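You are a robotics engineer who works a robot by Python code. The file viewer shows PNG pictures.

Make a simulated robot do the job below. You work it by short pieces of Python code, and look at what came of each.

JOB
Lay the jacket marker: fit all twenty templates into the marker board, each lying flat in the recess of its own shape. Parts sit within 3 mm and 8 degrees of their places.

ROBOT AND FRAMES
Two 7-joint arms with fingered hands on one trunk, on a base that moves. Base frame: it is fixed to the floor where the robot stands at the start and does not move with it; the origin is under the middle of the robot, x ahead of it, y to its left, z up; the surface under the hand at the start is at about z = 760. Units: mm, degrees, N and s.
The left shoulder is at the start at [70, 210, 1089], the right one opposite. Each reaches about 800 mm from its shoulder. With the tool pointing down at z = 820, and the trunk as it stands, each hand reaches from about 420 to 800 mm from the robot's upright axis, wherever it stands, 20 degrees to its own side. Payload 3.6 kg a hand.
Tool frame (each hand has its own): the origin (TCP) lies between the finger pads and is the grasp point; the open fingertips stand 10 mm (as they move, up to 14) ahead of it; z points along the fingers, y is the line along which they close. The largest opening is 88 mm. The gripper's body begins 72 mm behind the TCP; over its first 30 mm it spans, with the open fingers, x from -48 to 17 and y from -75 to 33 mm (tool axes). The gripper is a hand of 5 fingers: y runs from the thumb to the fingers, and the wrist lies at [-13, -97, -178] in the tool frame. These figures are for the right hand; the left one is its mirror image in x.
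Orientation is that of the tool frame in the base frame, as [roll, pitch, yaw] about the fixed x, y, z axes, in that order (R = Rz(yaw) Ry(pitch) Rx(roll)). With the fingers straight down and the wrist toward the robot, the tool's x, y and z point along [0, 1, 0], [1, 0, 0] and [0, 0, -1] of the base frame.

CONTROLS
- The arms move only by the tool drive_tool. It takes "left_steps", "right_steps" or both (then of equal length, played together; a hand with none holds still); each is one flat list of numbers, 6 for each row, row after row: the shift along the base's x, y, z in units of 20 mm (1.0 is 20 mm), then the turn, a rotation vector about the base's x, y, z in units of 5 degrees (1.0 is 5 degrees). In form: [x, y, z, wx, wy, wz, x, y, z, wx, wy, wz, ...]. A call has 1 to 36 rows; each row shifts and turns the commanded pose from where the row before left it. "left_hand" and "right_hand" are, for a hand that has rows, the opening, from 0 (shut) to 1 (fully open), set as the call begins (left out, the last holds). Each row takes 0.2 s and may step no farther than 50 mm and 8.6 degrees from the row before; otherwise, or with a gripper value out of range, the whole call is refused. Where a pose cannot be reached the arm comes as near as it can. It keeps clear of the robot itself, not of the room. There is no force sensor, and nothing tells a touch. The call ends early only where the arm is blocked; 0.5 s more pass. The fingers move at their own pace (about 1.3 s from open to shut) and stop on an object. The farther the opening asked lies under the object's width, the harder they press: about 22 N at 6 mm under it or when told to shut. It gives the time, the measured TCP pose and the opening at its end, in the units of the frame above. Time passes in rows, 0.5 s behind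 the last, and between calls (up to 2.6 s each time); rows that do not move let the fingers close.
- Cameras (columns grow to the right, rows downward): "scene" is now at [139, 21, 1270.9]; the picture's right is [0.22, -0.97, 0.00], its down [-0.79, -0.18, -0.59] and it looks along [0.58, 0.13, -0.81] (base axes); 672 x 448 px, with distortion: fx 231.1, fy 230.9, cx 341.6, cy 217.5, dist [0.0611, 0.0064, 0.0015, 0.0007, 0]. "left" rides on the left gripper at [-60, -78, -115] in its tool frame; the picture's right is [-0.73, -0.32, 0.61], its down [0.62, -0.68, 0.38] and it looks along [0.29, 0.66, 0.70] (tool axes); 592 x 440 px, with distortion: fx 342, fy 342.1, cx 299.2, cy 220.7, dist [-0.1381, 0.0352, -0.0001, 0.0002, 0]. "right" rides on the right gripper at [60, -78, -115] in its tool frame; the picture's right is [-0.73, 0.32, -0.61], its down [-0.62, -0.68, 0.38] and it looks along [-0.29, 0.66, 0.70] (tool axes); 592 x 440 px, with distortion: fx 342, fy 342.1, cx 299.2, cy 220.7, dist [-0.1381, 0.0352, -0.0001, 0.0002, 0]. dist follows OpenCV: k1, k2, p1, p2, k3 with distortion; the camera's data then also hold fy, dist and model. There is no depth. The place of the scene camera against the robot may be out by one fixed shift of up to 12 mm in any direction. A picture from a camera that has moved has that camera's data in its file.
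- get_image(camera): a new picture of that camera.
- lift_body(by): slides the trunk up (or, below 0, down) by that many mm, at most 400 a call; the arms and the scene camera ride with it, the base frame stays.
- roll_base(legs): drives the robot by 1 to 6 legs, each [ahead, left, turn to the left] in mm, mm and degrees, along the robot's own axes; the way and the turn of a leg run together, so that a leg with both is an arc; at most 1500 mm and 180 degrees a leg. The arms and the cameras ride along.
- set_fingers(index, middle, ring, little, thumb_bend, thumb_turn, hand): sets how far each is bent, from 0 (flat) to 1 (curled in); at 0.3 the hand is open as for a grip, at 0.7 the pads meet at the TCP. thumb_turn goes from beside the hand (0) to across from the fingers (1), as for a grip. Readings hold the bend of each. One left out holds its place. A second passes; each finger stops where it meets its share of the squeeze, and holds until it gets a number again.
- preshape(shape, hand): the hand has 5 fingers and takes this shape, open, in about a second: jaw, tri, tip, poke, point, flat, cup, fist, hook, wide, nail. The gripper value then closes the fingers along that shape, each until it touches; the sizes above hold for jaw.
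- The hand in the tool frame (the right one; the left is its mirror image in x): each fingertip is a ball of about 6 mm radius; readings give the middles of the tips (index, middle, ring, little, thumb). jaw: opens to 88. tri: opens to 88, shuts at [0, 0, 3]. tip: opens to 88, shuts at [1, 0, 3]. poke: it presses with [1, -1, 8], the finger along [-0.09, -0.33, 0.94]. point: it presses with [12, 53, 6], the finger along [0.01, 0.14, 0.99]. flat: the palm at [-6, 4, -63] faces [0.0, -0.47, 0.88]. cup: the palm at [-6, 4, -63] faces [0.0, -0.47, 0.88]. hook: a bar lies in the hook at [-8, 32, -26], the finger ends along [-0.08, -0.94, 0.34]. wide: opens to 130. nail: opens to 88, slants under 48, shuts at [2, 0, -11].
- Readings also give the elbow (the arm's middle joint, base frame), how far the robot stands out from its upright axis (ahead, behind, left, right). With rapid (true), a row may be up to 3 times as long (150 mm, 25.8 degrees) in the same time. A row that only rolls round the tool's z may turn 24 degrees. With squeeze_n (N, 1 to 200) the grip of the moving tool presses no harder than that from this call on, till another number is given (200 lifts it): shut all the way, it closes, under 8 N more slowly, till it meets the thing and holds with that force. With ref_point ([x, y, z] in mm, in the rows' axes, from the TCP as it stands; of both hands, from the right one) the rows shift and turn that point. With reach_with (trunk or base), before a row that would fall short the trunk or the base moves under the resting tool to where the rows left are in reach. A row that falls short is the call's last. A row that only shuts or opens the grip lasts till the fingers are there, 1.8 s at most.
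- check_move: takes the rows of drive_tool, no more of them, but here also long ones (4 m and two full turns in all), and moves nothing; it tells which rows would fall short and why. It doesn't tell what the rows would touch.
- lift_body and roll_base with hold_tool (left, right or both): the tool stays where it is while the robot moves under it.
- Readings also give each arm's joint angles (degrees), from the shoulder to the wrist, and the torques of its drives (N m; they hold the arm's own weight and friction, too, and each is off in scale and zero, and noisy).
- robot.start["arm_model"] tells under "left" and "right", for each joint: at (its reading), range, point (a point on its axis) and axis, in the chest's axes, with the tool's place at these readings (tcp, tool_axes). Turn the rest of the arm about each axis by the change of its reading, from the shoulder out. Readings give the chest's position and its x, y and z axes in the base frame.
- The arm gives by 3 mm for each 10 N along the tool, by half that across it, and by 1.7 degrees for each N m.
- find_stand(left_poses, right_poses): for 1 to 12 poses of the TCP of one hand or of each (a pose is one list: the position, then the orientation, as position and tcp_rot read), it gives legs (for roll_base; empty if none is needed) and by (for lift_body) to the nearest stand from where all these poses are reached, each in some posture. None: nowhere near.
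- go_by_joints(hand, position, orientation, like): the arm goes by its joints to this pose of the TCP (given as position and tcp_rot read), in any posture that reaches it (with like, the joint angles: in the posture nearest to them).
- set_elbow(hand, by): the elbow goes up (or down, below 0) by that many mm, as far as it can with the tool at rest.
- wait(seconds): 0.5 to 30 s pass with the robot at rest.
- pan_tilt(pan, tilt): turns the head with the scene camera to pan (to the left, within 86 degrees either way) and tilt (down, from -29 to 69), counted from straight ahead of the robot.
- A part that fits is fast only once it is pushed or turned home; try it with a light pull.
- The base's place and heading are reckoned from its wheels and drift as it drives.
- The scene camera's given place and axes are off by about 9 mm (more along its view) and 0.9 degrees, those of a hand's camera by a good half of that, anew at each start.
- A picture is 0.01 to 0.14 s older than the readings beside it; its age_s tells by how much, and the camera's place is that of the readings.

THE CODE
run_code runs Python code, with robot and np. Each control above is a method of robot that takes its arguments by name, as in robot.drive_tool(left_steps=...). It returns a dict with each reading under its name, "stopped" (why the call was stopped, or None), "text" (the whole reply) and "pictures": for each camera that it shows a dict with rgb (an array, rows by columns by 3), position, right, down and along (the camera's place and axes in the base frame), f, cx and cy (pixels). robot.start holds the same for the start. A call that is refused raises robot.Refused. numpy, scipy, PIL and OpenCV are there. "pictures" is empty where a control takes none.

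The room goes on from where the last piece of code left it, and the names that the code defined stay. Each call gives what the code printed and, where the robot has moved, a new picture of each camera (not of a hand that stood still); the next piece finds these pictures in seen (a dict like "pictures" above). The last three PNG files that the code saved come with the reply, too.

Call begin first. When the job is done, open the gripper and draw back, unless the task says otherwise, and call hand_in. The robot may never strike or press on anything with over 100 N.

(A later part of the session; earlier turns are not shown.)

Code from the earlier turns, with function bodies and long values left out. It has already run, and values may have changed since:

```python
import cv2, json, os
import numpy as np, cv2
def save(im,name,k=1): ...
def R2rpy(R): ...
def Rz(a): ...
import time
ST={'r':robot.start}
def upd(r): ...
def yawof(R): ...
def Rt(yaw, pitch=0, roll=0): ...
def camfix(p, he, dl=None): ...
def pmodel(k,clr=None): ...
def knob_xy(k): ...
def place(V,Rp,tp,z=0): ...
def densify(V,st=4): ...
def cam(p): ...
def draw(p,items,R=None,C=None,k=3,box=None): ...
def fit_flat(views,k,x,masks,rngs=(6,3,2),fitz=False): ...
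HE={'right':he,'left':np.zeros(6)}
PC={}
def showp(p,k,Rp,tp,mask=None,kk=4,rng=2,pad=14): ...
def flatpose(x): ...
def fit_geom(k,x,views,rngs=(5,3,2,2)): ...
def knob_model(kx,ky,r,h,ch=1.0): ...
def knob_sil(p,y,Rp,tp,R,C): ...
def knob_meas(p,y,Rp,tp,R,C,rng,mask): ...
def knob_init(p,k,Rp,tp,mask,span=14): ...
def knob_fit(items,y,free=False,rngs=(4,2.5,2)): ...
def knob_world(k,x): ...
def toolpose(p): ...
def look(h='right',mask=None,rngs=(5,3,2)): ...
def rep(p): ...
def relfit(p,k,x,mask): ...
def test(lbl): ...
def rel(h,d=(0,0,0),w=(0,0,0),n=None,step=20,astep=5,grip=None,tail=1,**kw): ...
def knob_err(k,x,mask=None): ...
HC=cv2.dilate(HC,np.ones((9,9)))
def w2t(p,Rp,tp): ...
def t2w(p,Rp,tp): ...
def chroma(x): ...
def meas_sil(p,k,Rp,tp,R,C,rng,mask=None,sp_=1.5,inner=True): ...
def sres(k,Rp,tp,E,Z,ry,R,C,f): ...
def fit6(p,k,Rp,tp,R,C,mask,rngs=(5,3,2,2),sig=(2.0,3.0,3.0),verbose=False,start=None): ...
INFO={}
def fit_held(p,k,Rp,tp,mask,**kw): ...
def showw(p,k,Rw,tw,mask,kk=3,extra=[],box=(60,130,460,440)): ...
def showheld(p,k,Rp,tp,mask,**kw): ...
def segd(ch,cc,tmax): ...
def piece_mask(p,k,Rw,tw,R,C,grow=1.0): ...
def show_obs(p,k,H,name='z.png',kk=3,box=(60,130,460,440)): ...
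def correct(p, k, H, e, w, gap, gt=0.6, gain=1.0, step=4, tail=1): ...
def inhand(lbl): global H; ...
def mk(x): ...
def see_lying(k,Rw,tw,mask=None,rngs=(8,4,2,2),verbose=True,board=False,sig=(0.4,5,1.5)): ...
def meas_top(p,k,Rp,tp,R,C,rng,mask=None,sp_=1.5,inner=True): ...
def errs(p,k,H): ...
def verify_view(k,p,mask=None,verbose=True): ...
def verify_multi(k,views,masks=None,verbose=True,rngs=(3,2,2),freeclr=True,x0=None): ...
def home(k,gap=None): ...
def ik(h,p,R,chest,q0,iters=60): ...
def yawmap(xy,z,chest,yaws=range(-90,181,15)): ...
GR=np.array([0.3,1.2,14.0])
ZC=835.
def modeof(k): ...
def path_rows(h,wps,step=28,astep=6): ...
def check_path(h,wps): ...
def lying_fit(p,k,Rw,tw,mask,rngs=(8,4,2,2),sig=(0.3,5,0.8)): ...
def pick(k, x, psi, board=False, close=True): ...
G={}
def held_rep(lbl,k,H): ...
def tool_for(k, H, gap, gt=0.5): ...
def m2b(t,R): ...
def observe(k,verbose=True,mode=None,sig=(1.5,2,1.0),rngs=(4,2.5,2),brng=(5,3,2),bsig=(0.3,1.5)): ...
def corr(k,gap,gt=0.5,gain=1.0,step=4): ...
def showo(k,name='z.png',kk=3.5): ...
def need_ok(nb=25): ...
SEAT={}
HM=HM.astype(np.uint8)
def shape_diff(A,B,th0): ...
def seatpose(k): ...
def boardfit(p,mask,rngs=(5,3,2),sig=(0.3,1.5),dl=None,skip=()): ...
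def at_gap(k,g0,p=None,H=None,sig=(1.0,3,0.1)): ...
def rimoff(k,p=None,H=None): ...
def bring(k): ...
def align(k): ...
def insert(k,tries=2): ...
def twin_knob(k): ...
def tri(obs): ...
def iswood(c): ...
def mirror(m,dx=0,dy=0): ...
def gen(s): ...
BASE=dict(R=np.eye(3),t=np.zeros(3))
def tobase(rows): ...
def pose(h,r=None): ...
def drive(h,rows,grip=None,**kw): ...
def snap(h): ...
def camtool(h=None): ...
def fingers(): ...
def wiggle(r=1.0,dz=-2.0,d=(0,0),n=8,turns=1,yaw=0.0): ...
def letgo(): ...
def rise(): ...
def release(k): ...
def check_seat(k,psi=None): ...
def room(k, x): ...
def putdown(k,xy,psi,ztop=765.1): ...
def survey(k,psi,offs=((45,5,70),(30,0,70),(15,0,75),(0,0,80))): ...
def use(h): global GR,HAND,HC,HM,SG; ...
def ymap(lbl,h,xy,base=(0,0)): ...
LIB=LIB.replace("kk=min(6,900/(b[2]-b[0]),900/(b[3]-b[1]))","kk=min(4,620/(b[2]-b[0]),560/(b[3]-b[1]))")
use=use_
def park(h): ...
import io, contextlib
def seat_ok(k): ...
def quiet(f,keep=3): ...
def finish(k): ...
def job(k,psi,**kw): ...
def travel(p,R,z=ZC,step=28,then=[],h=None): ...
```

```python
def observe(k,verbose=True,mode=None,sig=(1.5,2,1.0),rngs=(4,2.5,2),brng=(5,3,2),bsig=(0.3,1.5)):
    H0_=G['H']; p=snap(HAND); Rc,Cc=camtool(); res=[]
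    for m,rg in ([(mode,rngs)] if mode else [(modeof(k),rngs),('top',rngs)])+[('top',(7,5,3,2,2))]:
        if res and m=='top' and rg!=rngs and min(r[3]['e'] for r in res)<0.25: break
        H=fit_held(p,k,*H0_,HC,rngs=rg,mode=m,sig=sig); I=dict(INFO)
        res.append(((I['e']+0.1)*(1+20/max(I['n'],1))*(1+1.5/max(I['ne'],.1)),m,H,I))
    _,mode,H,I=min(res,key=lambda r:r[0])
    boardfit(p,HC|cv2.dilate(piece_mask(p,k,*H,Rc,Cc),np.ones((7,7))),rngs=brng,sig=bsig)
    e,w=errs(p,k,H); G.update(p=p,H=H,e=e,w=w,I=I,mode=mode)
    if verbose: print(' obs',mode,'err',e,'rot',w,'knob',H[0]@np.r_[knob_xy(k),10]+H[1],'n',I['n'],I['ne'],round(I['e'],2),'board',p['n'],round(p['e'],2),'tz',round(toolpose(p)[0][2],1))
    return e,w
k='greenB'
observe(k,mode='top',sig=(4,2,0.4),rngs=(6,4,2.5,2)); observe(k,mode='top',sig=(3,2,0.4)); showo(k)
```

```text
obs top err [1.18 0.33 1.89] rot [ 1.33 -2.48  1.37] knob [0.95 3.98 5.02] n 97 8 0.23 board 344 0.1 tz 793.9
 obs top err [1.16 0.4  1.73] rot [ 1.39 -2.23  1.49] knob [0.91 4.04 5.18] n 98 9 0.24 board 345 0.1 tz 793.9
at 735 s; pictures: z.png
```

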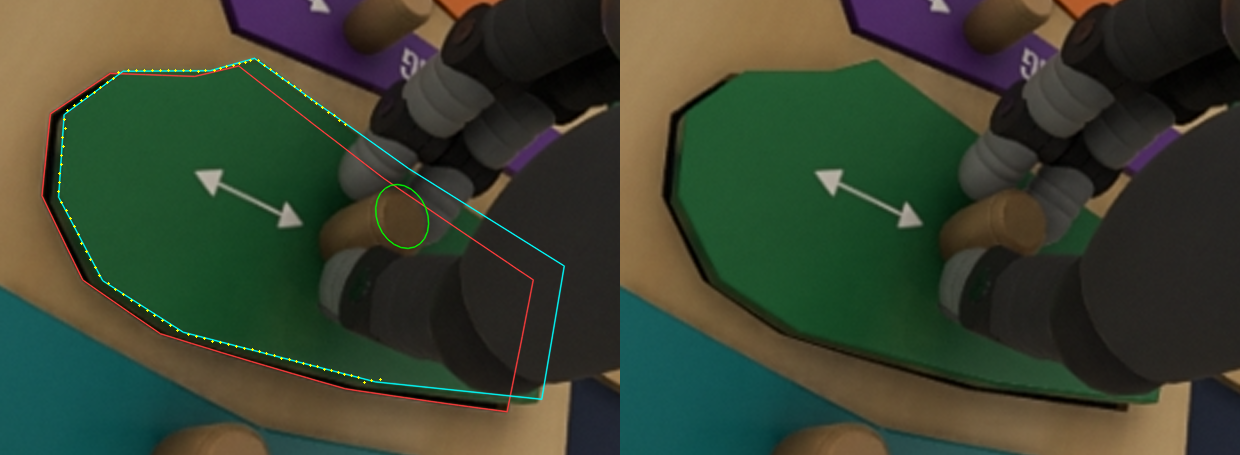

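```python
corr(k,2.0,gt=0.7,gain=0.8); observe(k,mode='top',sig=(2,1.5,0.3))
if insert(k): finish(k); job('yellowA',-3)
```

```text
obs top err [0.8  0.29 1.94] rot [ 0.51 -0.86  0.13] knob [0.88 3.98 5.26] n 97 8 0.33 board 347 0.09 tz 794.3
 obs top err [0.74 0.54 1.26] rot [ 0.56 -0.56  0.45] knob [0.82 4.06 5.32] n 97 8 0.28 board 349 0.11 tz 793.7
 obs top err [-0.13 -0.09  0.15] rot [ 0.56 -0.47 -0.07] knob [0.74 4.07 5.43] n 94 8 0.2 board 339 0.1 tz 792.7
 obs top err [ 0.52  0.02 -0.49] rot [ 0.59 -0.49 -0.2 ] knob [0.82 4.07 5.5 ] n 98 9 0.27 board 348 0.11 tz 792.1
 obs top err [-0.4   0.09 -2.62] rot [ 0.8  -0.07  0.31] knob [0.7  3.98 5.59] n 95 8 0.21 board 333 0.09 tz 790.1
 rim {0: -0.0, 1: 0.09, 2: 0.06, 3: 0.09, 4: 0.14} low [-2.8 -3.  -3.1 -3.1 -2.9 -2.7 -2.2 -2.3 -2.3 -2.4 -2.6]
 obs top err [-0.33 -0.45 -3.63] rot [0.01 0.63 0.7 ] knob [0.85 4.24 5.77] n 98 8 0.26 board 333 0.1 tz 789.2
 rim {0: 0.01, 1: 0.08, 2: 0.2, 3: 0.19, 4: 0.23} low [-3.  -3.1 -3.2 -3.4 -3.8 -4.3 -4.3 -3.7 -3.3 -3.2 -3. ]
seat greenB   dxy  0.01 -0.13 tilt -0.65 -0.17 yaw  0.11 top 1.47 (1.1..1.8) clr 0.29 views 2 n 351 e 0.23 sd tilt 0.21 0.14 z 0.10
 board pts [526, 597]
  closed rot [-1.01 -0.55 -0.19] knob [-0.11  4.61  3.28] n 84 6 0.29 w 7.7 [8.7, 10.0, -9.7]
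  lifted rot [ 0.78 -0.33 -1.16] knob [-0.51  3.76  3.44] n 81 6 0.24 w 6.4 [8.7, 10.8, -11.1]
 obs top err [ 0.5  -0.16 -4.29] rot [-0.4   0.44  0.15] knob [-0.07  3.48  3.62] n 64 6 0.23 board 400 0.15 tz 786.4
 rim {2: 0.16, 3: 0.15, 6: 0.16} low [-4.8 -4.7 -4.3 -3.9 -3.8 -4.  -4.1 -4.1 -4.4]
seat yellowA  dxy  0.49 -0.38 tilt  0.95  0.37 yaw -0.22 top 2.10 (1.8..2.6) clr 0.71 views 2 n 290 e 0.19 sd tilt 0.35 0.19 z 0.12
 board pts [424, 556]
at 780 s; pictures: scene, right, v_greenB.png, v_yellowA.png
```

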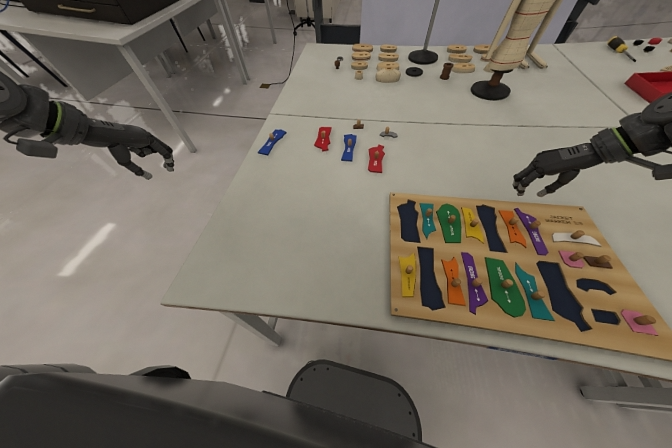

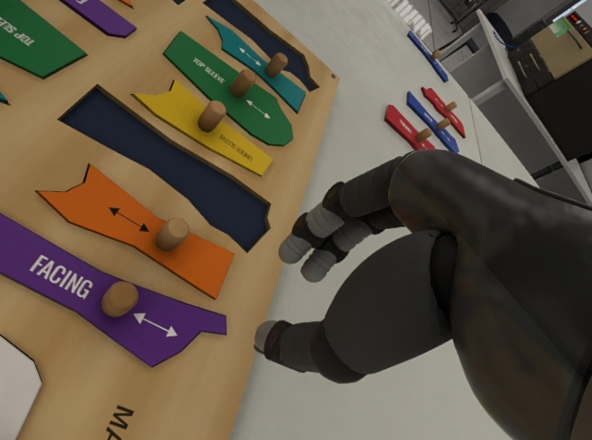

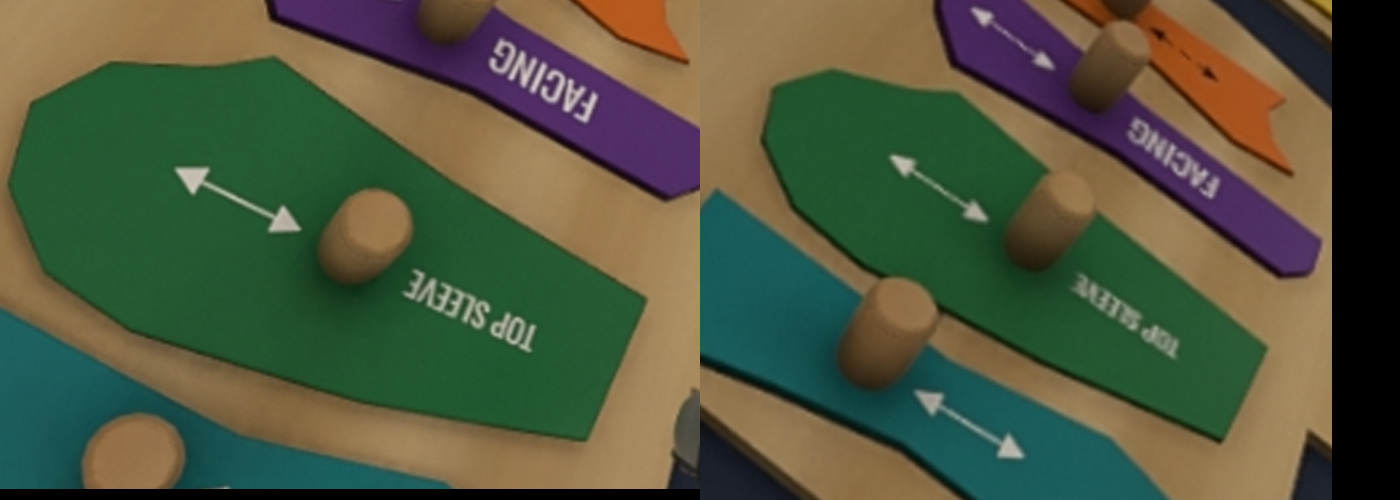

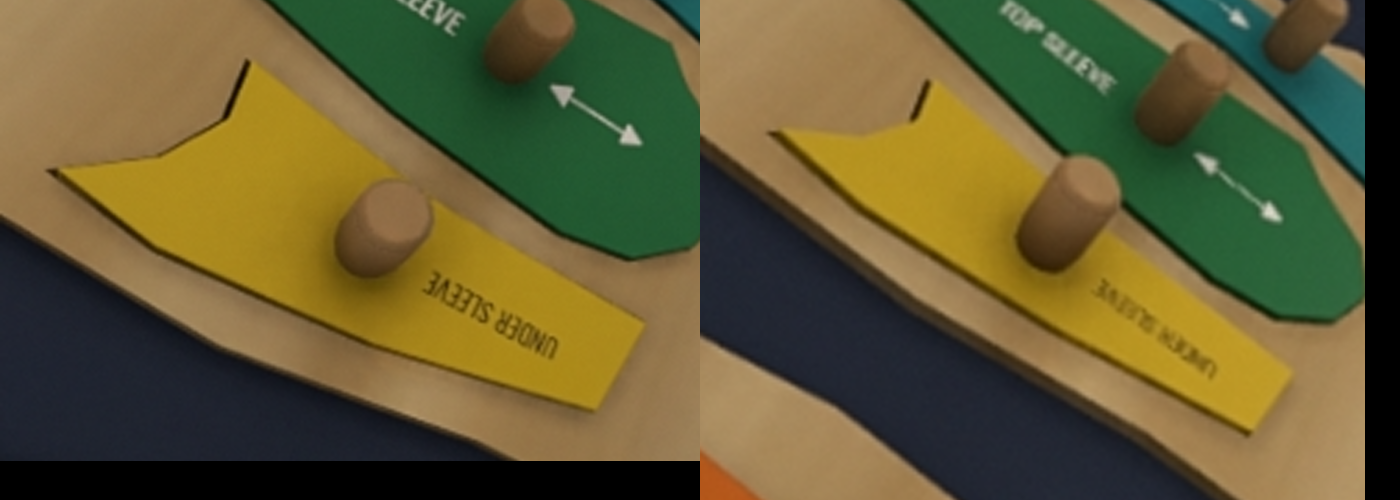

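```python
park('right'); use('left')
for q,a in [([420,680,800],(-55,0,0)),([420,640,820],(-55,0,0)),([420,620,840],(-45,0,0))]:
    t=check_path('left',[([430,620,900],Rt(-40)),(q,Rt(*a))]); print(t[:100])
    if t.startswith('every'):
        drive('left',path_rows('left',[([430,620,900],Rt(-40)),(q,Rt(*a))])+[[0]*6]); pu=snap('left'); break
sq=lambda z:np.array([[190+a,b,z] for a,b in [(-267,-267),(0,-267),(267,-267),(267,0),(267,267),(0,267),(-267,267)]],float)
dens3=lambda P:np.vstack([np.linspace(P[i],P[(i+1)%len(P)],10) for i in range(len(P))])
save(draw(pu,[(dens3(sq(0)),(255,0,0),'l'),(dens3(sq(240)),(255,255,0),'l')],k=2),'z.png')
```

```text
left hand would fall short: row 3, 4 (row 3: joint 5, 6 at its end (1 is at the shoulder); short by 
left hand would fall short: row 4 (row 4: joint 5, 6 at its end (1 is at the shoulder); short by 26.
every row is in reach
at 787 s; pictures: scene, right, left, z.png
```

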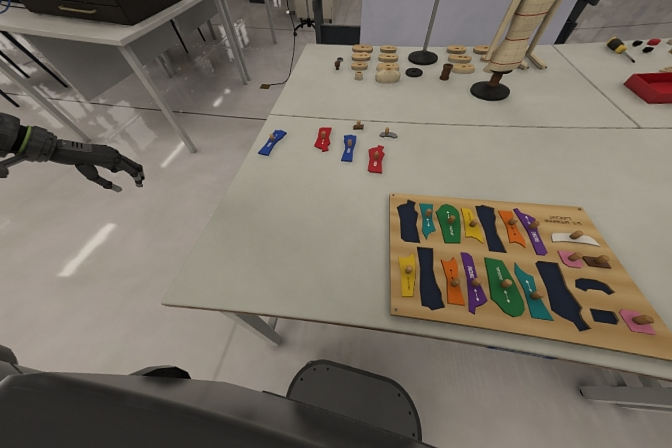

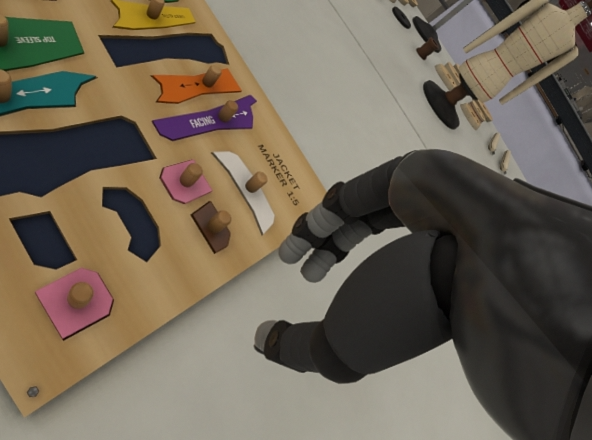

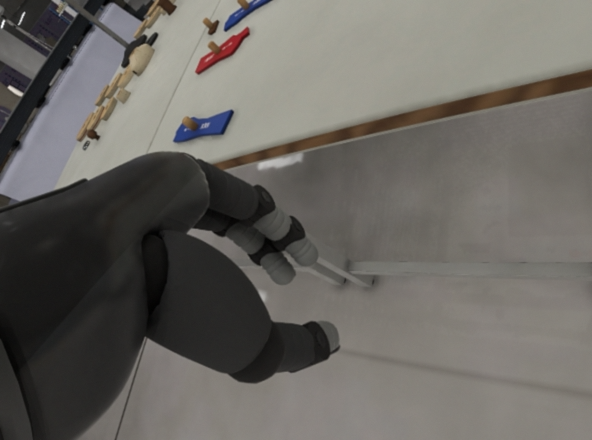

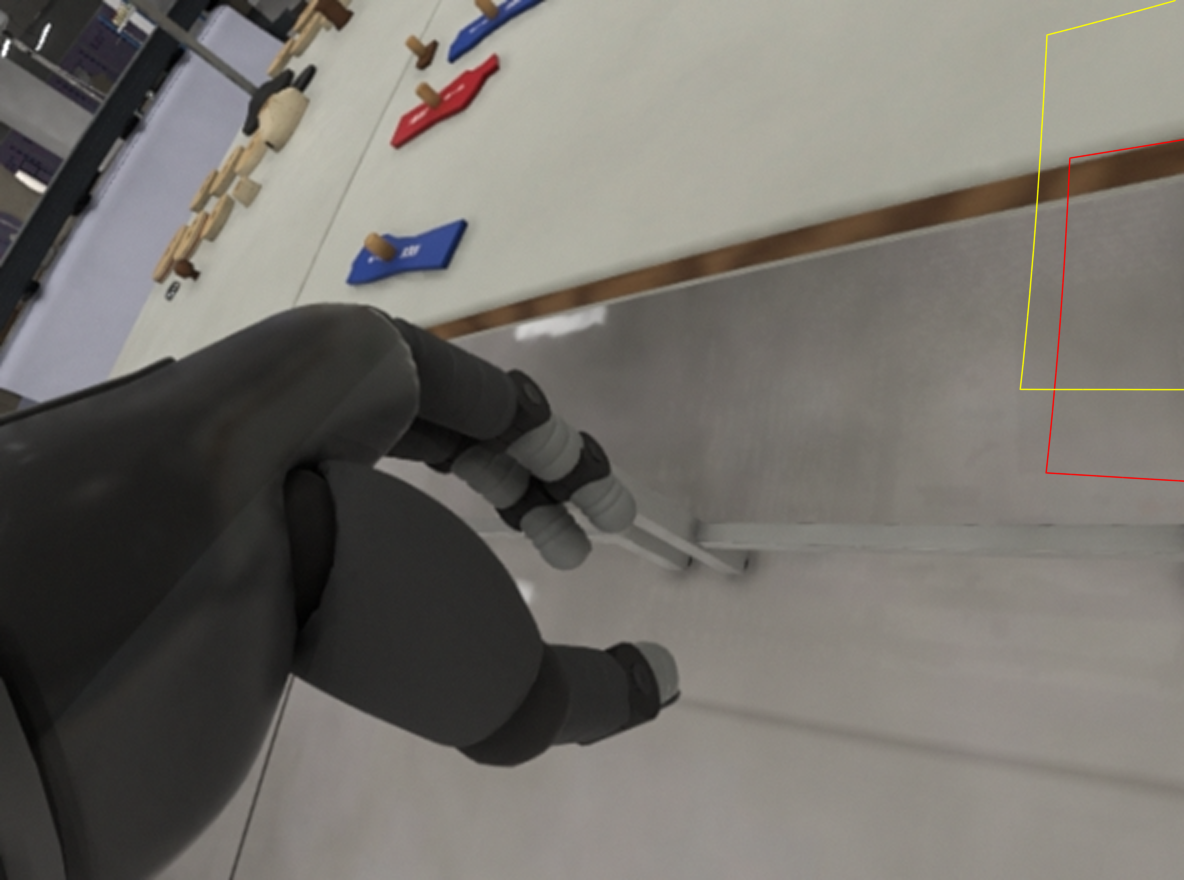

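```python
drive('left',path_rows('left',[([430,620,900],Rt(-40)),([430,420,900],Rt(-35))])+[[0]*6])
r=upd(robot.roll_base(legs=[[110,0,0]])); print(r['stopped'],r['robot x, y, heading'])
if not r['stopped']:
    r=upd(robot.roll_base(legs=[[90,0,0]])); print(r['stopped'],r['robot x, y, heading'],r['left_position'],r['right_position'],r['time'])
```

```text
None [108.8, 0.6, -0.3]
None [206.9, 1.6, 0.2] [631.7, 422.5, 899.0] [635.3, -496.0, 899.8] 794.4
at 794 s; pictures: scene, right, left
```

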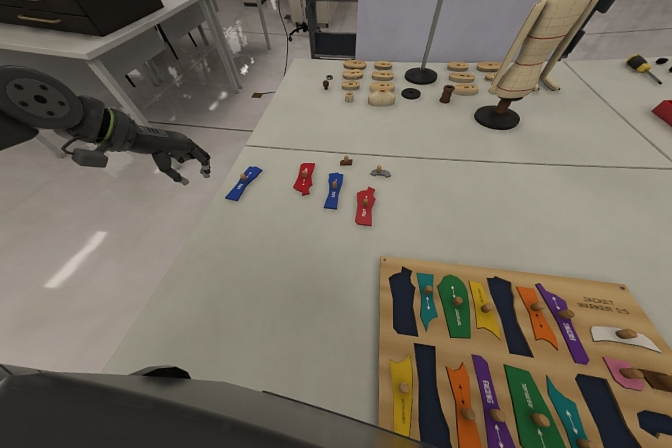

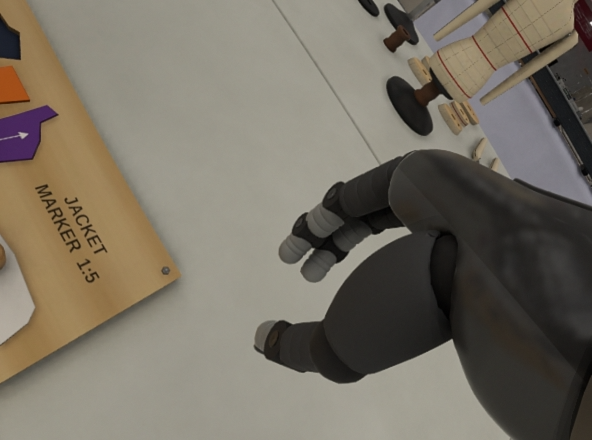

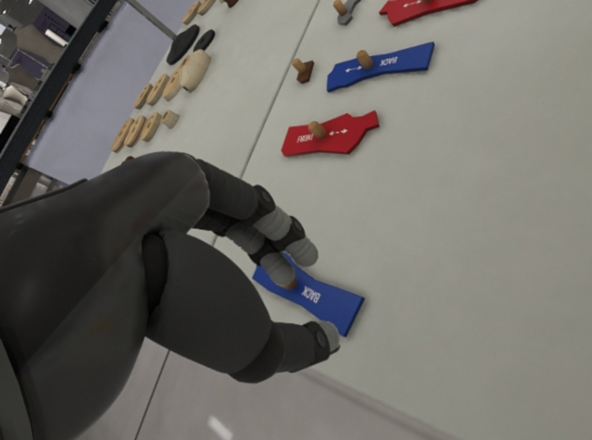

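```python
def relocalize(views):
    Ps=[]
    for q,a in views:
        try: travel(q,Rt(*a),z=850)
        except RuntimeError as ex: print(str(ex)[:120]); continue
        p=snap(HAND); boardfit(p,HM,rngs=(12,8,5,3,2),sig=(2,10)); print(p['dl'],p['n'],p['nr'],round(p['e'],2)); Ps.append(p)
    yaw=np.mean([p['dl'][2] for p in Ps]); Rd=Rz(yaw)
    t=np.mean([cam(p)[1]-Rd@camfix(p,HE[HAND])[1] for p in Ps],0); t[2]=0
    # map = Rd*old + t ; base = BASE.R*old + BASE.t
    BASE['t']=BASE['t']-BASE['R']@Rd.T@t; BASE['R']=BASE['R']@Rd.T; print('drift',R2rpy(BASE['R'])[2].round(2),BASE['t'])
use('left')
relocalize([([620,-20,860],(-60,10,0)),([580,-80,860],(-80,10,0)),([600,-120,880],(-50,10,0))])
k='frontA'; survey(k,-60); quiet(lambda:pick(k,PC[k],-70,refk=False),2)
ok=quiet(lambda:(bring(k),align(k),insert(k))[-1] and True or False,2)
if ok: finish(k)
```

```text
[-0.13  0.26 -0.12 -0.02 -2.13  1.08] 306 109 0.15
[ 0.04  0.08 -0.24 -1.15 -1.78  1.05] 559 209 0.18
[ 0.12  0.2  -0.09 -0.9  -1.03  1.22] 506 143 0.19
drift 0.15 [0.55 0.26 0.  ]
 survey frontA [746.25  63.2  765.12] -2.9 n 216 e 0.16
 survey frontB [746.21  63.51 764.91] 178.3 n 103 e 0.77
 knob [ 0.4   1.94 -0.97] [ 0.67 -0.07] 60 0.49
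  closed rot [-0.76 -0.1   2.18] knob [1.04 1.71 4.13] n 146 7 0.22 w 9.0 [9.2, 9.4, -9.2]
  lifted rot [2.48 0.43 0.91] knob [1.11 1.78 4.24] n 125 7 0.21 w 9.8 [8.8, 9.4, -10.8]
 obs top err [ 0.36 -0.49 -3.88] rot [ 0.18  0.31 -0.05] knob [0.74 0.38 3.92] n 116 8 0.2 board 374 0.17 tz 787.1
 rim {8: 0.12, 9: 0.18, 10: 0.12, 11: 0.04} low [-4.2 -4.3 -4.2 -4.1 -4.1 -4.  -3.9 -3.8 -3.6 -3.5 -3.5 -3.8 -4.  -4.1 -4.2]
seat frontA   dxy -0.03 -0.47 tilt  0.49 -0.24 yaw  0.41 top 1.99 (1.5..2.4) clr 0.43 views 2 n 368 e 0.39 sd tilt 0.24 0.16 z 0.11
 board pts [422, 144]
at 831 s; pictures: scene, left, s.png, v_frontA.png
```

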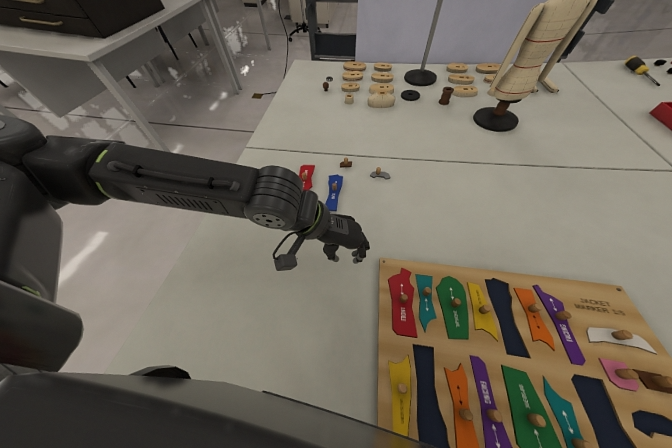

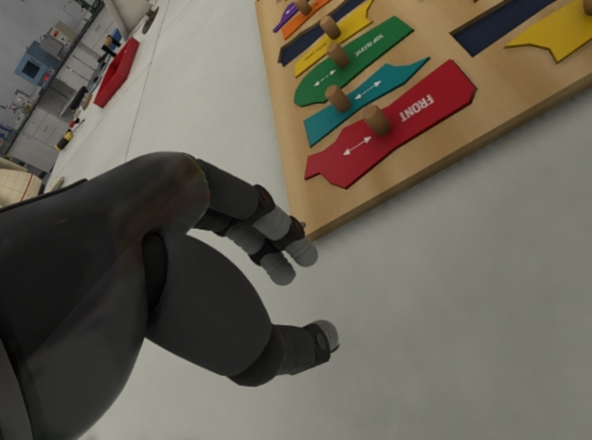

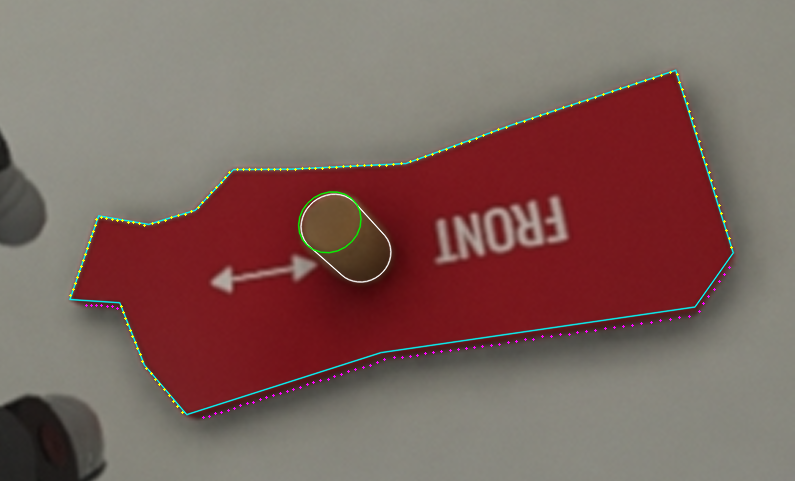

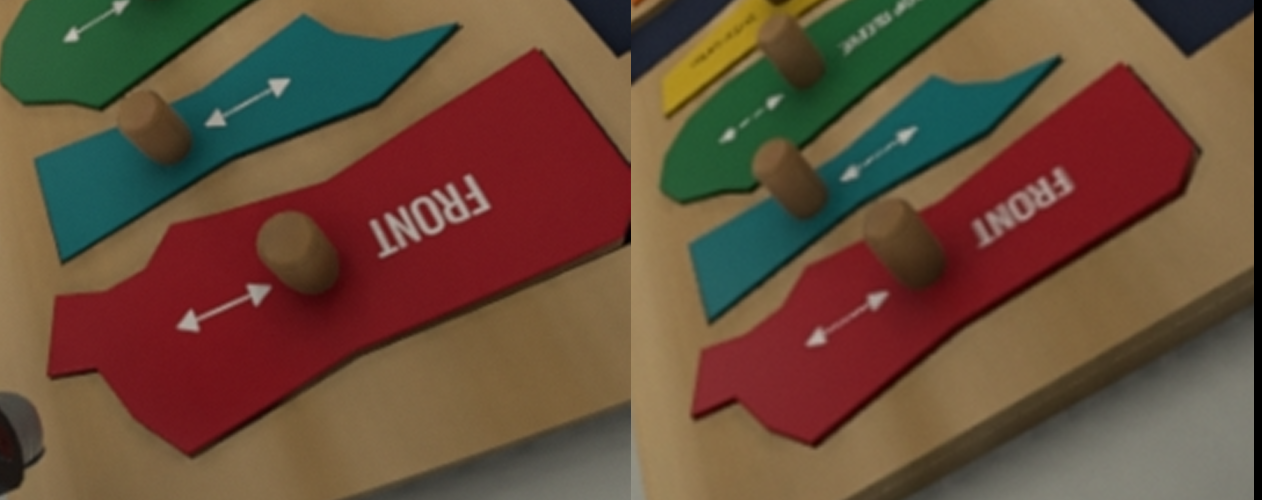

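```python
def fetch(k,psi,xy,psi2,spsi=None):
    survey(k,psi if spsi is None else spsi); os.replace('s.png','s_%s.png'%k)
    quiet(lambda:pick(k,PC[k],psi,refk=False),2); putdown(k,xy,psi2)
fetch('backB',5,(600,290),-88,spsi=-10)
fetch('backA',-10,(690,-125),-70)
```

```text
survey backA [788.04 157.03 765.3 ] -2.6 n 144 e 0.65
 survey backB [787.7  159.51 764.87] 179.4 n 217 e 0.13
 knob [ 0.2  -6.12  1.  ] [-4.59  0.84] 60 0.53
  closed rot [-0.36  0.24  2.25] knob [-0.34  1.67  4.02] n 157 7 0.14 w 8.6 [9.5, 7.7, -10.0]
  lifted rot [-0.37  0.25  2.97] knob [-0.52  1.61  4.02] n 13 2 0.51 w 9.2 [10.9, 10.0, -12.1]
 room 75 backA
 put backB [602.68 295.17 765.1 ] 83.6 knob [-0.5   1.76 11.52] 0 9
 survey backA [757.32 421.51 765.26] -9.6 n 217 e 0.11
 survey backB [757.28 423.62 765.64] 172.0 n 137 e 0.77
 knob [0.09 5.11 2.02] [4.21 1.74] 60 0.54
  twin says [4.3  1.79]
  closed rot [-0.25  0.24  6.63] knob [0.08 1.09 3.88] n 174 9 0.17 w 8.3 [9.9, 11.1, -10.8]
  lifted rot [-2.71 -1.6   5.38] knob [1.06 0.48 4.19] n 119 9 0.19 w 7.8 [9.4, 10.8, -12.0]
 room 33 board
 put backA [ 688.03 -121.48  763.8 ] -76.2 knob [ 1.55  1.16 15.23] 151 0.18
at 878 s; pictures: scene, left, s_backB.png, z.png, s_backA.png
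```

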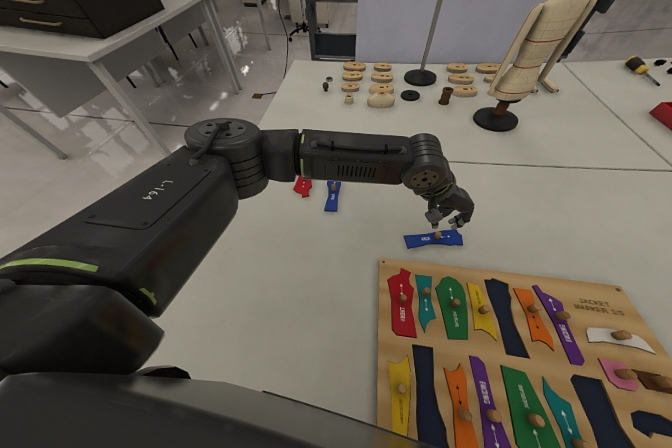

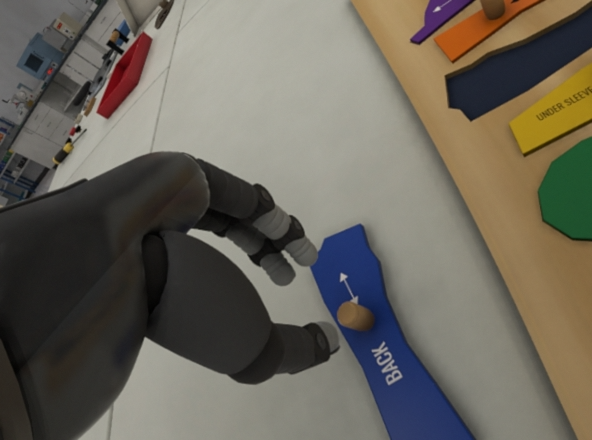

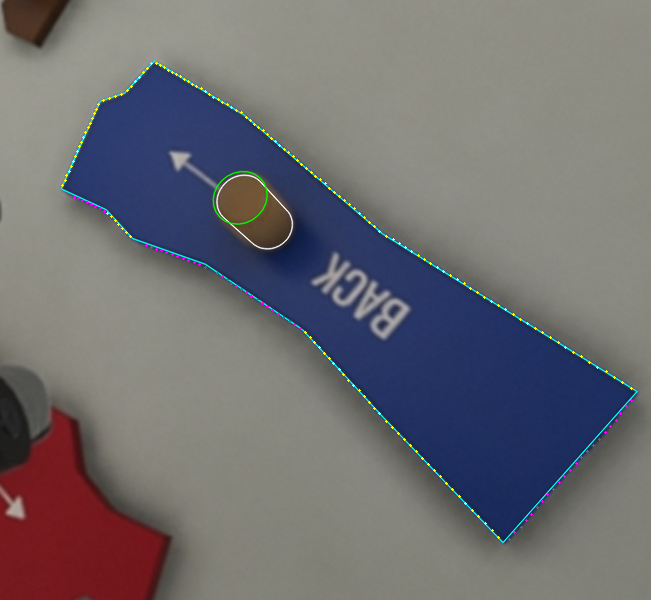

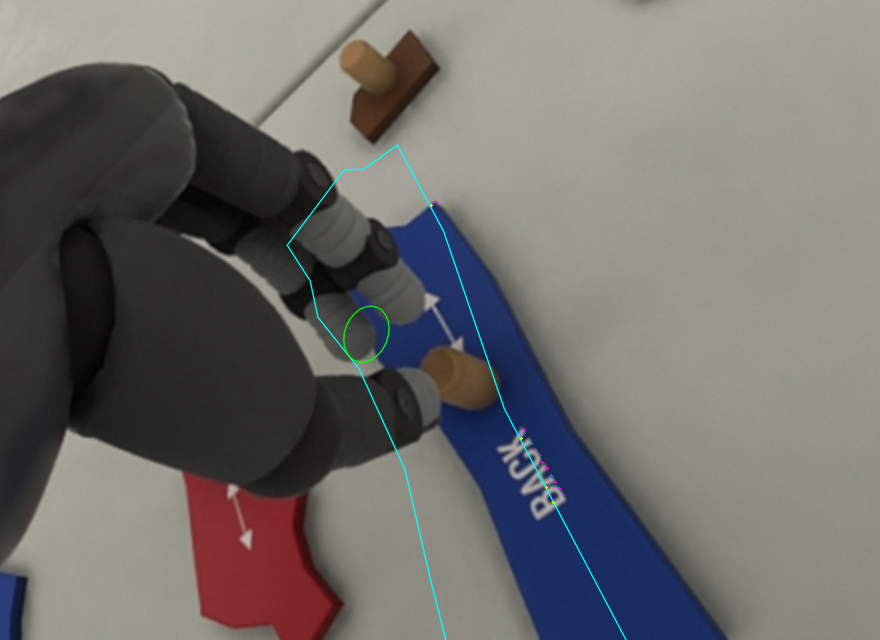

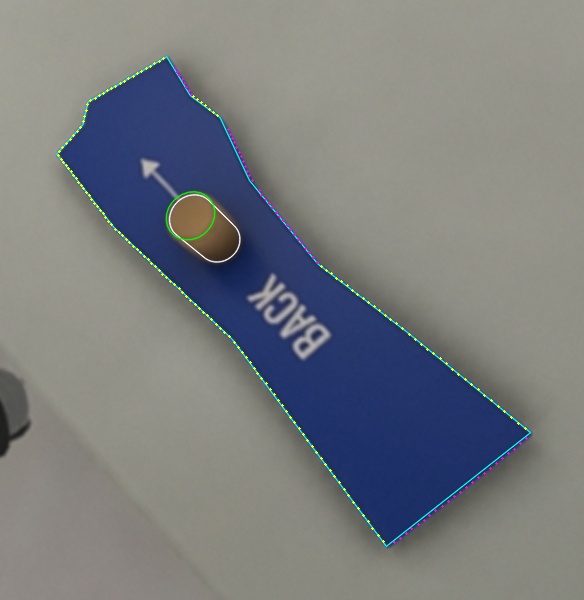

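```python
import re
i0=LIB.index('def pick('); i1=LIB.index('def held_rep')
ps=LIB[i0:i1].replace("    rel(HAND,(0,0,12),n=3,tail=0); rel(HAND,(0,0,18),n=2)\n","""    n0=INFO['n']; rel(HAND,(0,0,6),n=3,tail=2)
    p=snap(HAND); H1=fit_held(p,k,*H,HC,rngs=(7,4,2.5,2),sig=(2,2,2),mode=modeof(k)); held_rep('6 mm up',k,H1)
    if INFO['n']<0.45*n0 or INFO['e']>0.6 or (H1[0]@np.r_[knob_xy(k),10]+H1[1])[2]>7:
        G['H']=H; save(showheld(p,k,*H1,HC,mode=modeof(k),kk=2,box=(100,120,500,440)),'z.png'); raise RuntimeError('did not come up')
    rel(HAND,(0,0,24),n=4)
""").replace("if INFO['n']<12 or INFO['e']>0.6: raise RuntimeError('poor held fit')","if INFO['n']<max(12,0.4*n0) or INFO['e']>0.6: raise RuntimeError('poor held fit')")
exec(ps); GRIP=8.0/88
PC['backB']=np.array([787.7,159.5,179.4,765.1])
fetch('backB',5,(600,290),-88,spsi=-10); print('\n'.join(G['log'][-3:])); os.remove('s_backB.png')
```

```text
survey backA [785.78 158.19 764.79] 0.6 n 135 e 0.66
 survey backB [785.41 160.66 764.23] -177.4 n 215 e 0.11
 knob [ 0.24 -4.12  1.  ] [-4.57  0.84] 60 0.58
  twin says [-4.5   0.81]
 pick backB [785.85 160.97 764.55] -177.4 knob [-1.74  0.39 56.61] n 152 11 0.1
 pick backB [785.19 160.51 763.59] -177.5 knob [ 0.37  0.27 31.47] n 170 8 0.14
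 pick backB [785.08 161.38 762.84] -177.4 knob [ 0.52  1.03 14.28] n 145 8 0.17
  closed rot [-0.44  0.6   4.7 ] knob [0.54 2.45 4.49] n 151 7 0.18 w 9.2 [10.1, 10.0, -8.3]
  6 mm up rot [-1.95  2.46 -0.57] knob [1.29 3.98 7.91] n 133 7 0.2 w 7.5 [10.4, 9.8, -9.7]

Traceback (most recent call last):
  File "code89", line 12, in <module>
    fetch('backB',5,(600,290),-88,spsi=-10); print('\n'.join(G['log'][-3:])); os.remove('s_backB.png')
    ~~~~~^^^^^^^^^^^^^^^^^^^^^^^^^^^^^^^^^^
  File "code88", line 4, in fetch
    quiet(lambda:pick(k,PC[k],psi,refk=False),2); putdown(k,xy,psi2)
    ~~~~~^^^^^^^^^^^^^^^^^^^^^^^^^^^^^^^^^^^^^^^
  File "code80", line 8, in quiet
    with contextlib.redirect_stdout(b): r=f()
                                          ~^^
  File "code88", line 4, in <lambda>
    quiet(lambda:pick(k,PC[k],psi,refk=False),2); putdown(k,xy,psi2)
                 ~~~~^^^^^^^^^^^^^^^^^^^^^^^^
RuntimeError: did not come up
at 890 s; pictures: scene, left, s_backB.png, z.png
```

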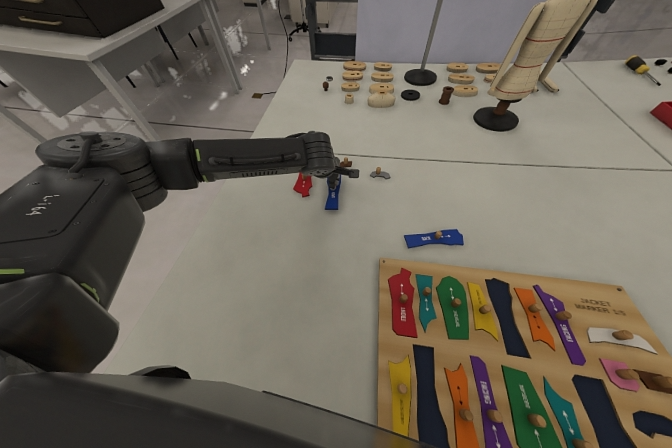

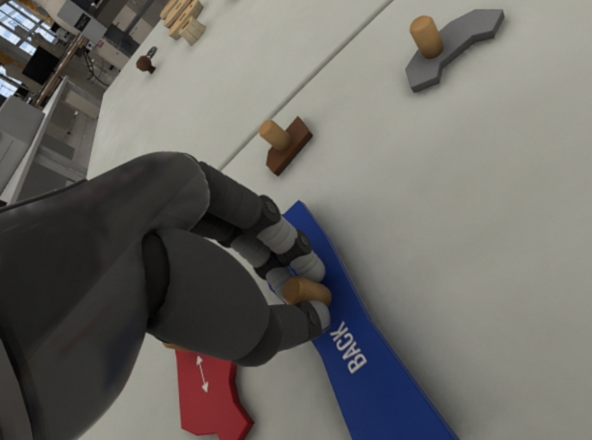

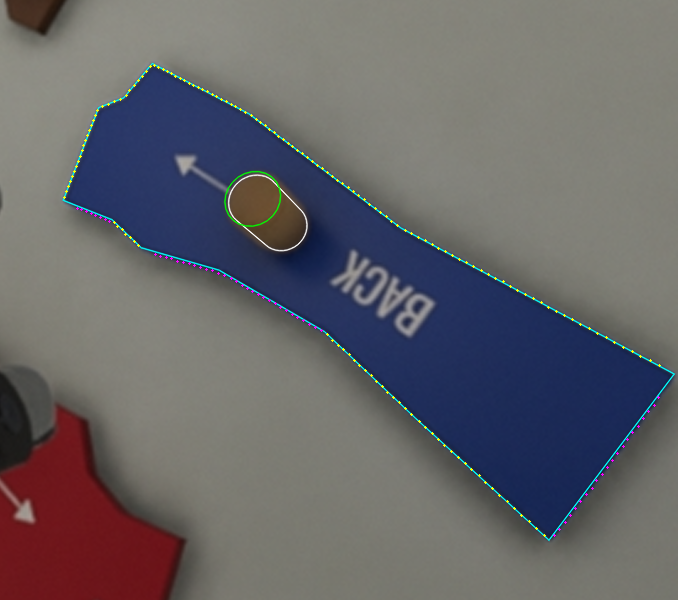

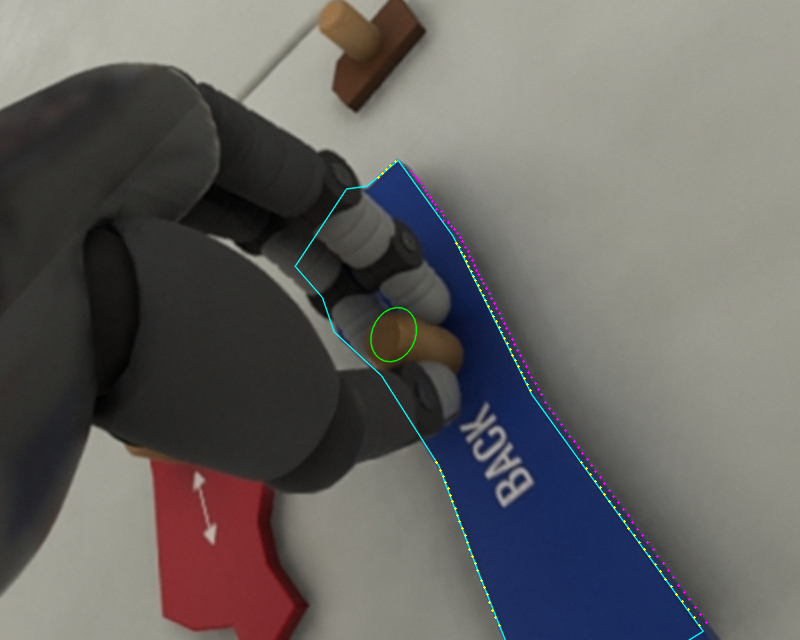

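```python
k='backB'; H=G['H']
for i in range(3):
    p=snap('left'); H1=fit_held(p,k,*H,HC,rngs=(7,4,2.5,2),sig=(2,3,0.2)); held_rep('up',k,H1)
    if i<2: rel('left',(0,0,4),n=2,tail=2)
```

```text
up rot [-1.03 -2.79 -1.01] knob [1.14 0.89 4.66] n 121 7 0.28 w 7.5 [10.4, 9.8, -9.7]
  up rot [-2.71  0.5  -4.94] knob [2.42 5.52 4.47] n 86 3 0.24 w 8.7 [8.8, 9.8, -10.5]
  up rot [ 1.67  0.49 -4.54] knob [2.43 5.36 4.49] n 88 4 0.25 w 7.8 [8.9, 9.8, -10.4]
at 893 s; pictures: scene, left
```

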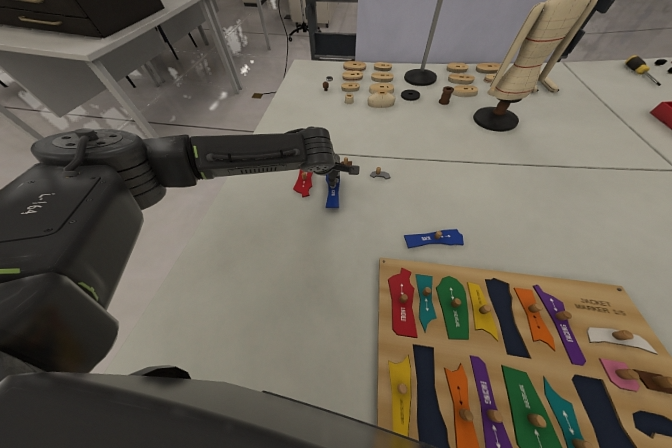

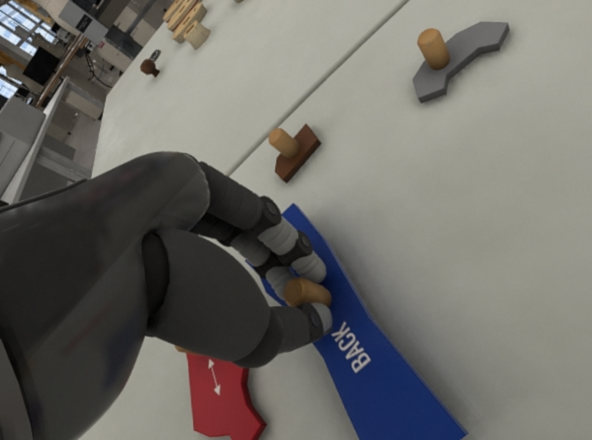

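```python
def fit_held_multi(p,k,H,sig=(6,2,0.5),span=(-10,-5,0,5,10)):
    res=[]
    for ax in span:
        for ay in (-5,0,5):
            for az in (-5,0,5):
                H1=fit_held(p,k,*H,HC,rngs=(6,3,2),sig=sig,mode=modeof(k),start=[ax,ay,az,0,0,0]); res.append((INFO['n']*(1-INFO['e']),H1,dict(INFO)))
    _,H1,I=max(res,key=lambda r:r[0]); INFO.update(I); return H1
t=time.time(); H1=fit_held_multi(p,k,H); held_rep('multi',k,H1); print(time.time()-t)
print(place(pmodel(k),*t2w(p,*H1),-5.9)[:,2]-759.2)
save(showheld(p,k,*H1,HC,mode='sil',kk=2.5,box=(200,170,500,440)),'z.png')
```

```text
multi rot [-3.25 -9.61 -3.34] knob [3.96 2.98 4.51] n 110 6 0.24 w 7.8 [8.9, 9.8, -10.4]
7.908059358596802
[18.84 16.82 16.01 11.13 11.13 10.44 10.79 10.1   8.53  6.73 12.93 14.74 17.58]
at 893 s; pictures: z.png
```

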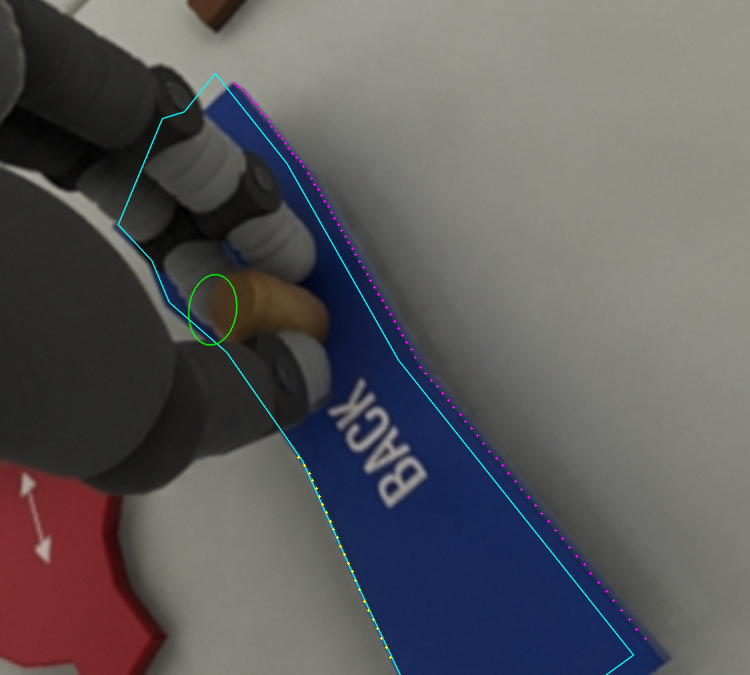

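```python
H2=(H[0],H[1]+[0,1,3.5])
H1=fit_held_multi(p,k,H2,sig=(6,2,4),span=(-5,0,5)); held_rep('multi',k,H1)
print(place(pmodel(k),*t2w(p,*H1),-5.9)[:,2]-759.2)
save(showheld(p,k,*H1,HC,mode='sil',kk=2.5,box=(200,170,500,440)),'z.png')
```

```text
multi rot [-4.12 -6.87 -2.98] knob [4.21 4.36 6.27] n 111 6 0.24 w 7.8 [8.9, 9.8, -10.4]
[17.34 15.89 15.46 11.6  11.08 10.2   9.82  8.42  6.5   4.24  8.79 11.83 15.37]
at 893 s; pictures: z.png
```

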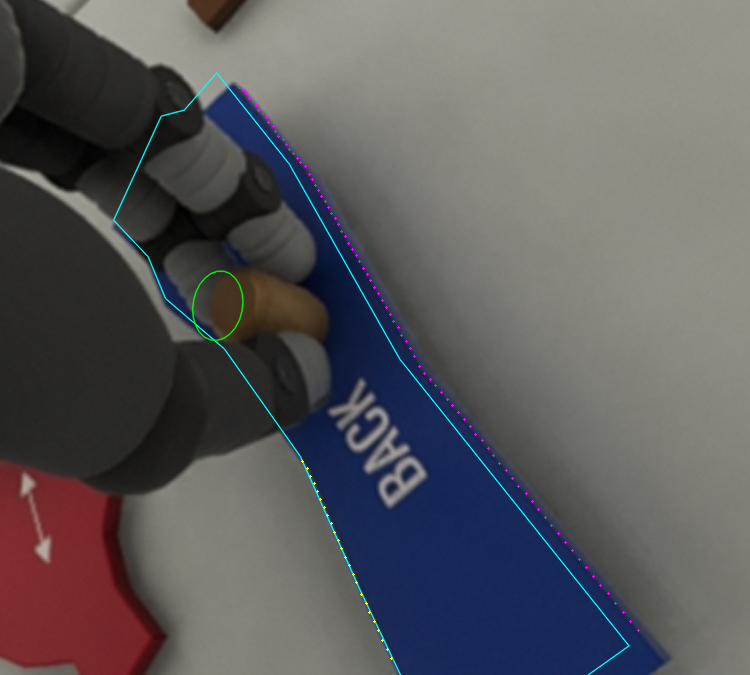

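```python
rel('left',(0,0,-12.5),n=6,tail=2); letgo(); rise()
survey(k,-10); os.remove('s.png')
GRIP=7.2/88; GR[2]=12.5
H=pick(k,PC[k],-10,refk=False)
save(showheld(G['p'],k,*H,HC,mode='sil',kk=2,box=(200,170,560,440)),'z.png')
```

```text
survey backA [784.43 159.15 765.08] 4.5 n 133 e 0.7
 survey backB [784.   160.97 764.82] -174.2 n 215 e 0.12
 knob [ 0.21 -4.12  1.  ] [-4.61  0.84] 60 0.52
  twin says [-4.5   0.81]
 pick backB [783.11 160.62 764.61] -173.9 knob [ 1.1  -0.04 57.25] n 159 10 0.15
 pick backB [784.77 162.91 764.3 ] -174.1 knob [-0.36  0.8  29.95] n 132 11 0.25
 pick backB [784.22 163.23 764.4 ] -173.7 knob [-0.36  0.06 13.68] n 102 6 0.26
  closed rot [ 0.1  -0.24  2.72] knob [0.51 1.7  3.69] n 103 6 0.27 w 9.9 [10.3, 9.2, -10.3]
  6 mm up rot [-1.34  0.79 -1.7 ] knob [0.1  0.65 5.12] n 108 6 0.28 w 7.6 [9.5, 10.0, -11.3]
  lifted rot [-3.58  0.06 -0.48] knob [0.54 0.07 3.88] n 105 6 0.28 w 6.9 [8.6, 8.9, -11.3]
at 910 s; pictures: scene, left, z.png
```

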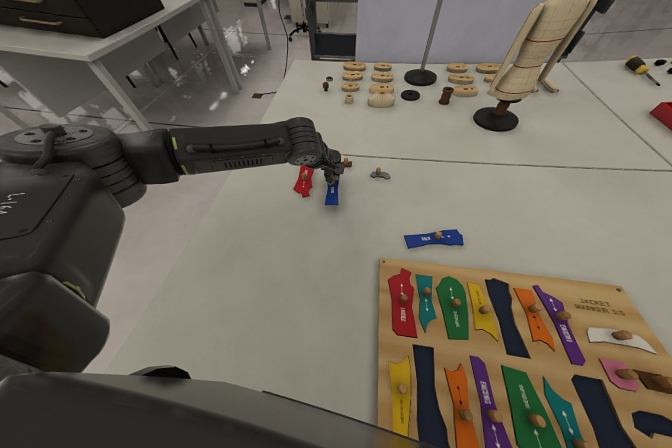

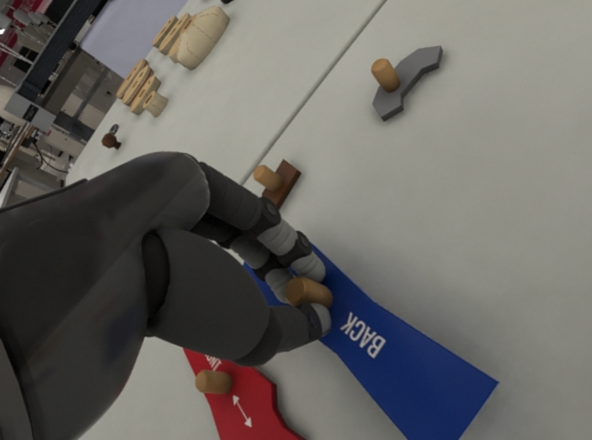

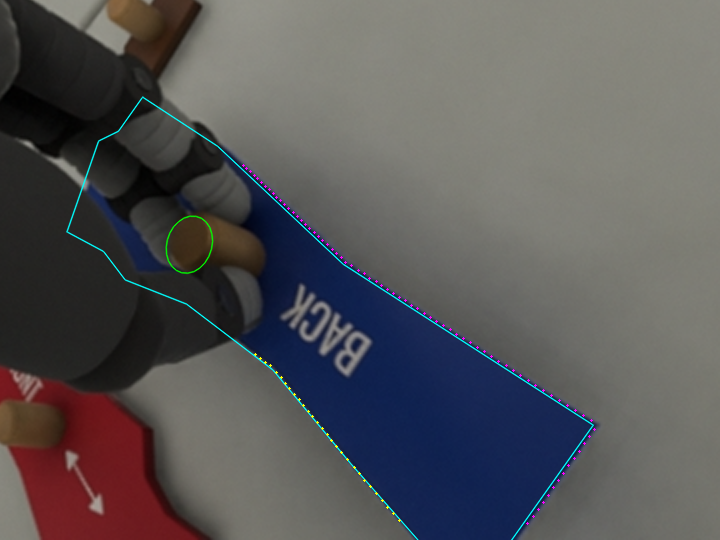

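```python
putdown(k,(600,290),-97)
def fetch(k,psi,xy,psi2,spsi=None):
    survey(k,psi if spsi is None else spsi); os.replace('s.png','s_%s.png'%k)
    quiet(lambda:pick(k,PC[k],psi,refk=False),3); putdown(k,xy,psi2)
fetch('frontB',-45,(625,95),-60)
```

```text
room 106 frontB
 put backB [602.8  295.36 764.31] 100.7 knob [ 0.85  0.73 15.53] 99 0.22
 survey frontA [813.53 257.26 764.84] -176.8 n 99 e 0.73
 survey frontB [813.43 256.91 764.81] 4.7 n 224 e 0.25
 knob [0.47 1.05 0.04] [ 0.43 -0.04] 60 0.42
  twin says [-0.64 -0.21]
  closed rot [0.47 0.67 2.53] knob [1.19 1.92 1.55] n 118 10 0.28 w 9.0 [9.0, 10.9, -10.5]
  6 mm up rot [ 4.18  2.25 -3.52] knob [1.26 2.02 1.68] n 120 10 0.25 w 8.5 [9.3, 10.4, -9.9]
  lifted rot [ 2.31 -0.7  -0.8 ] knob [1.67 1.52 1.71] n 116 10 0.28 w 8.3 [8.3, 10.4, -10.3]
 room 63 board
 put frontB [624.97  95.63 765.1 ] -6.0 knob [ 3.05  1.33 12.39] 111 0.38
at 944 s; pictures: scene, left, s_frontB.png
```

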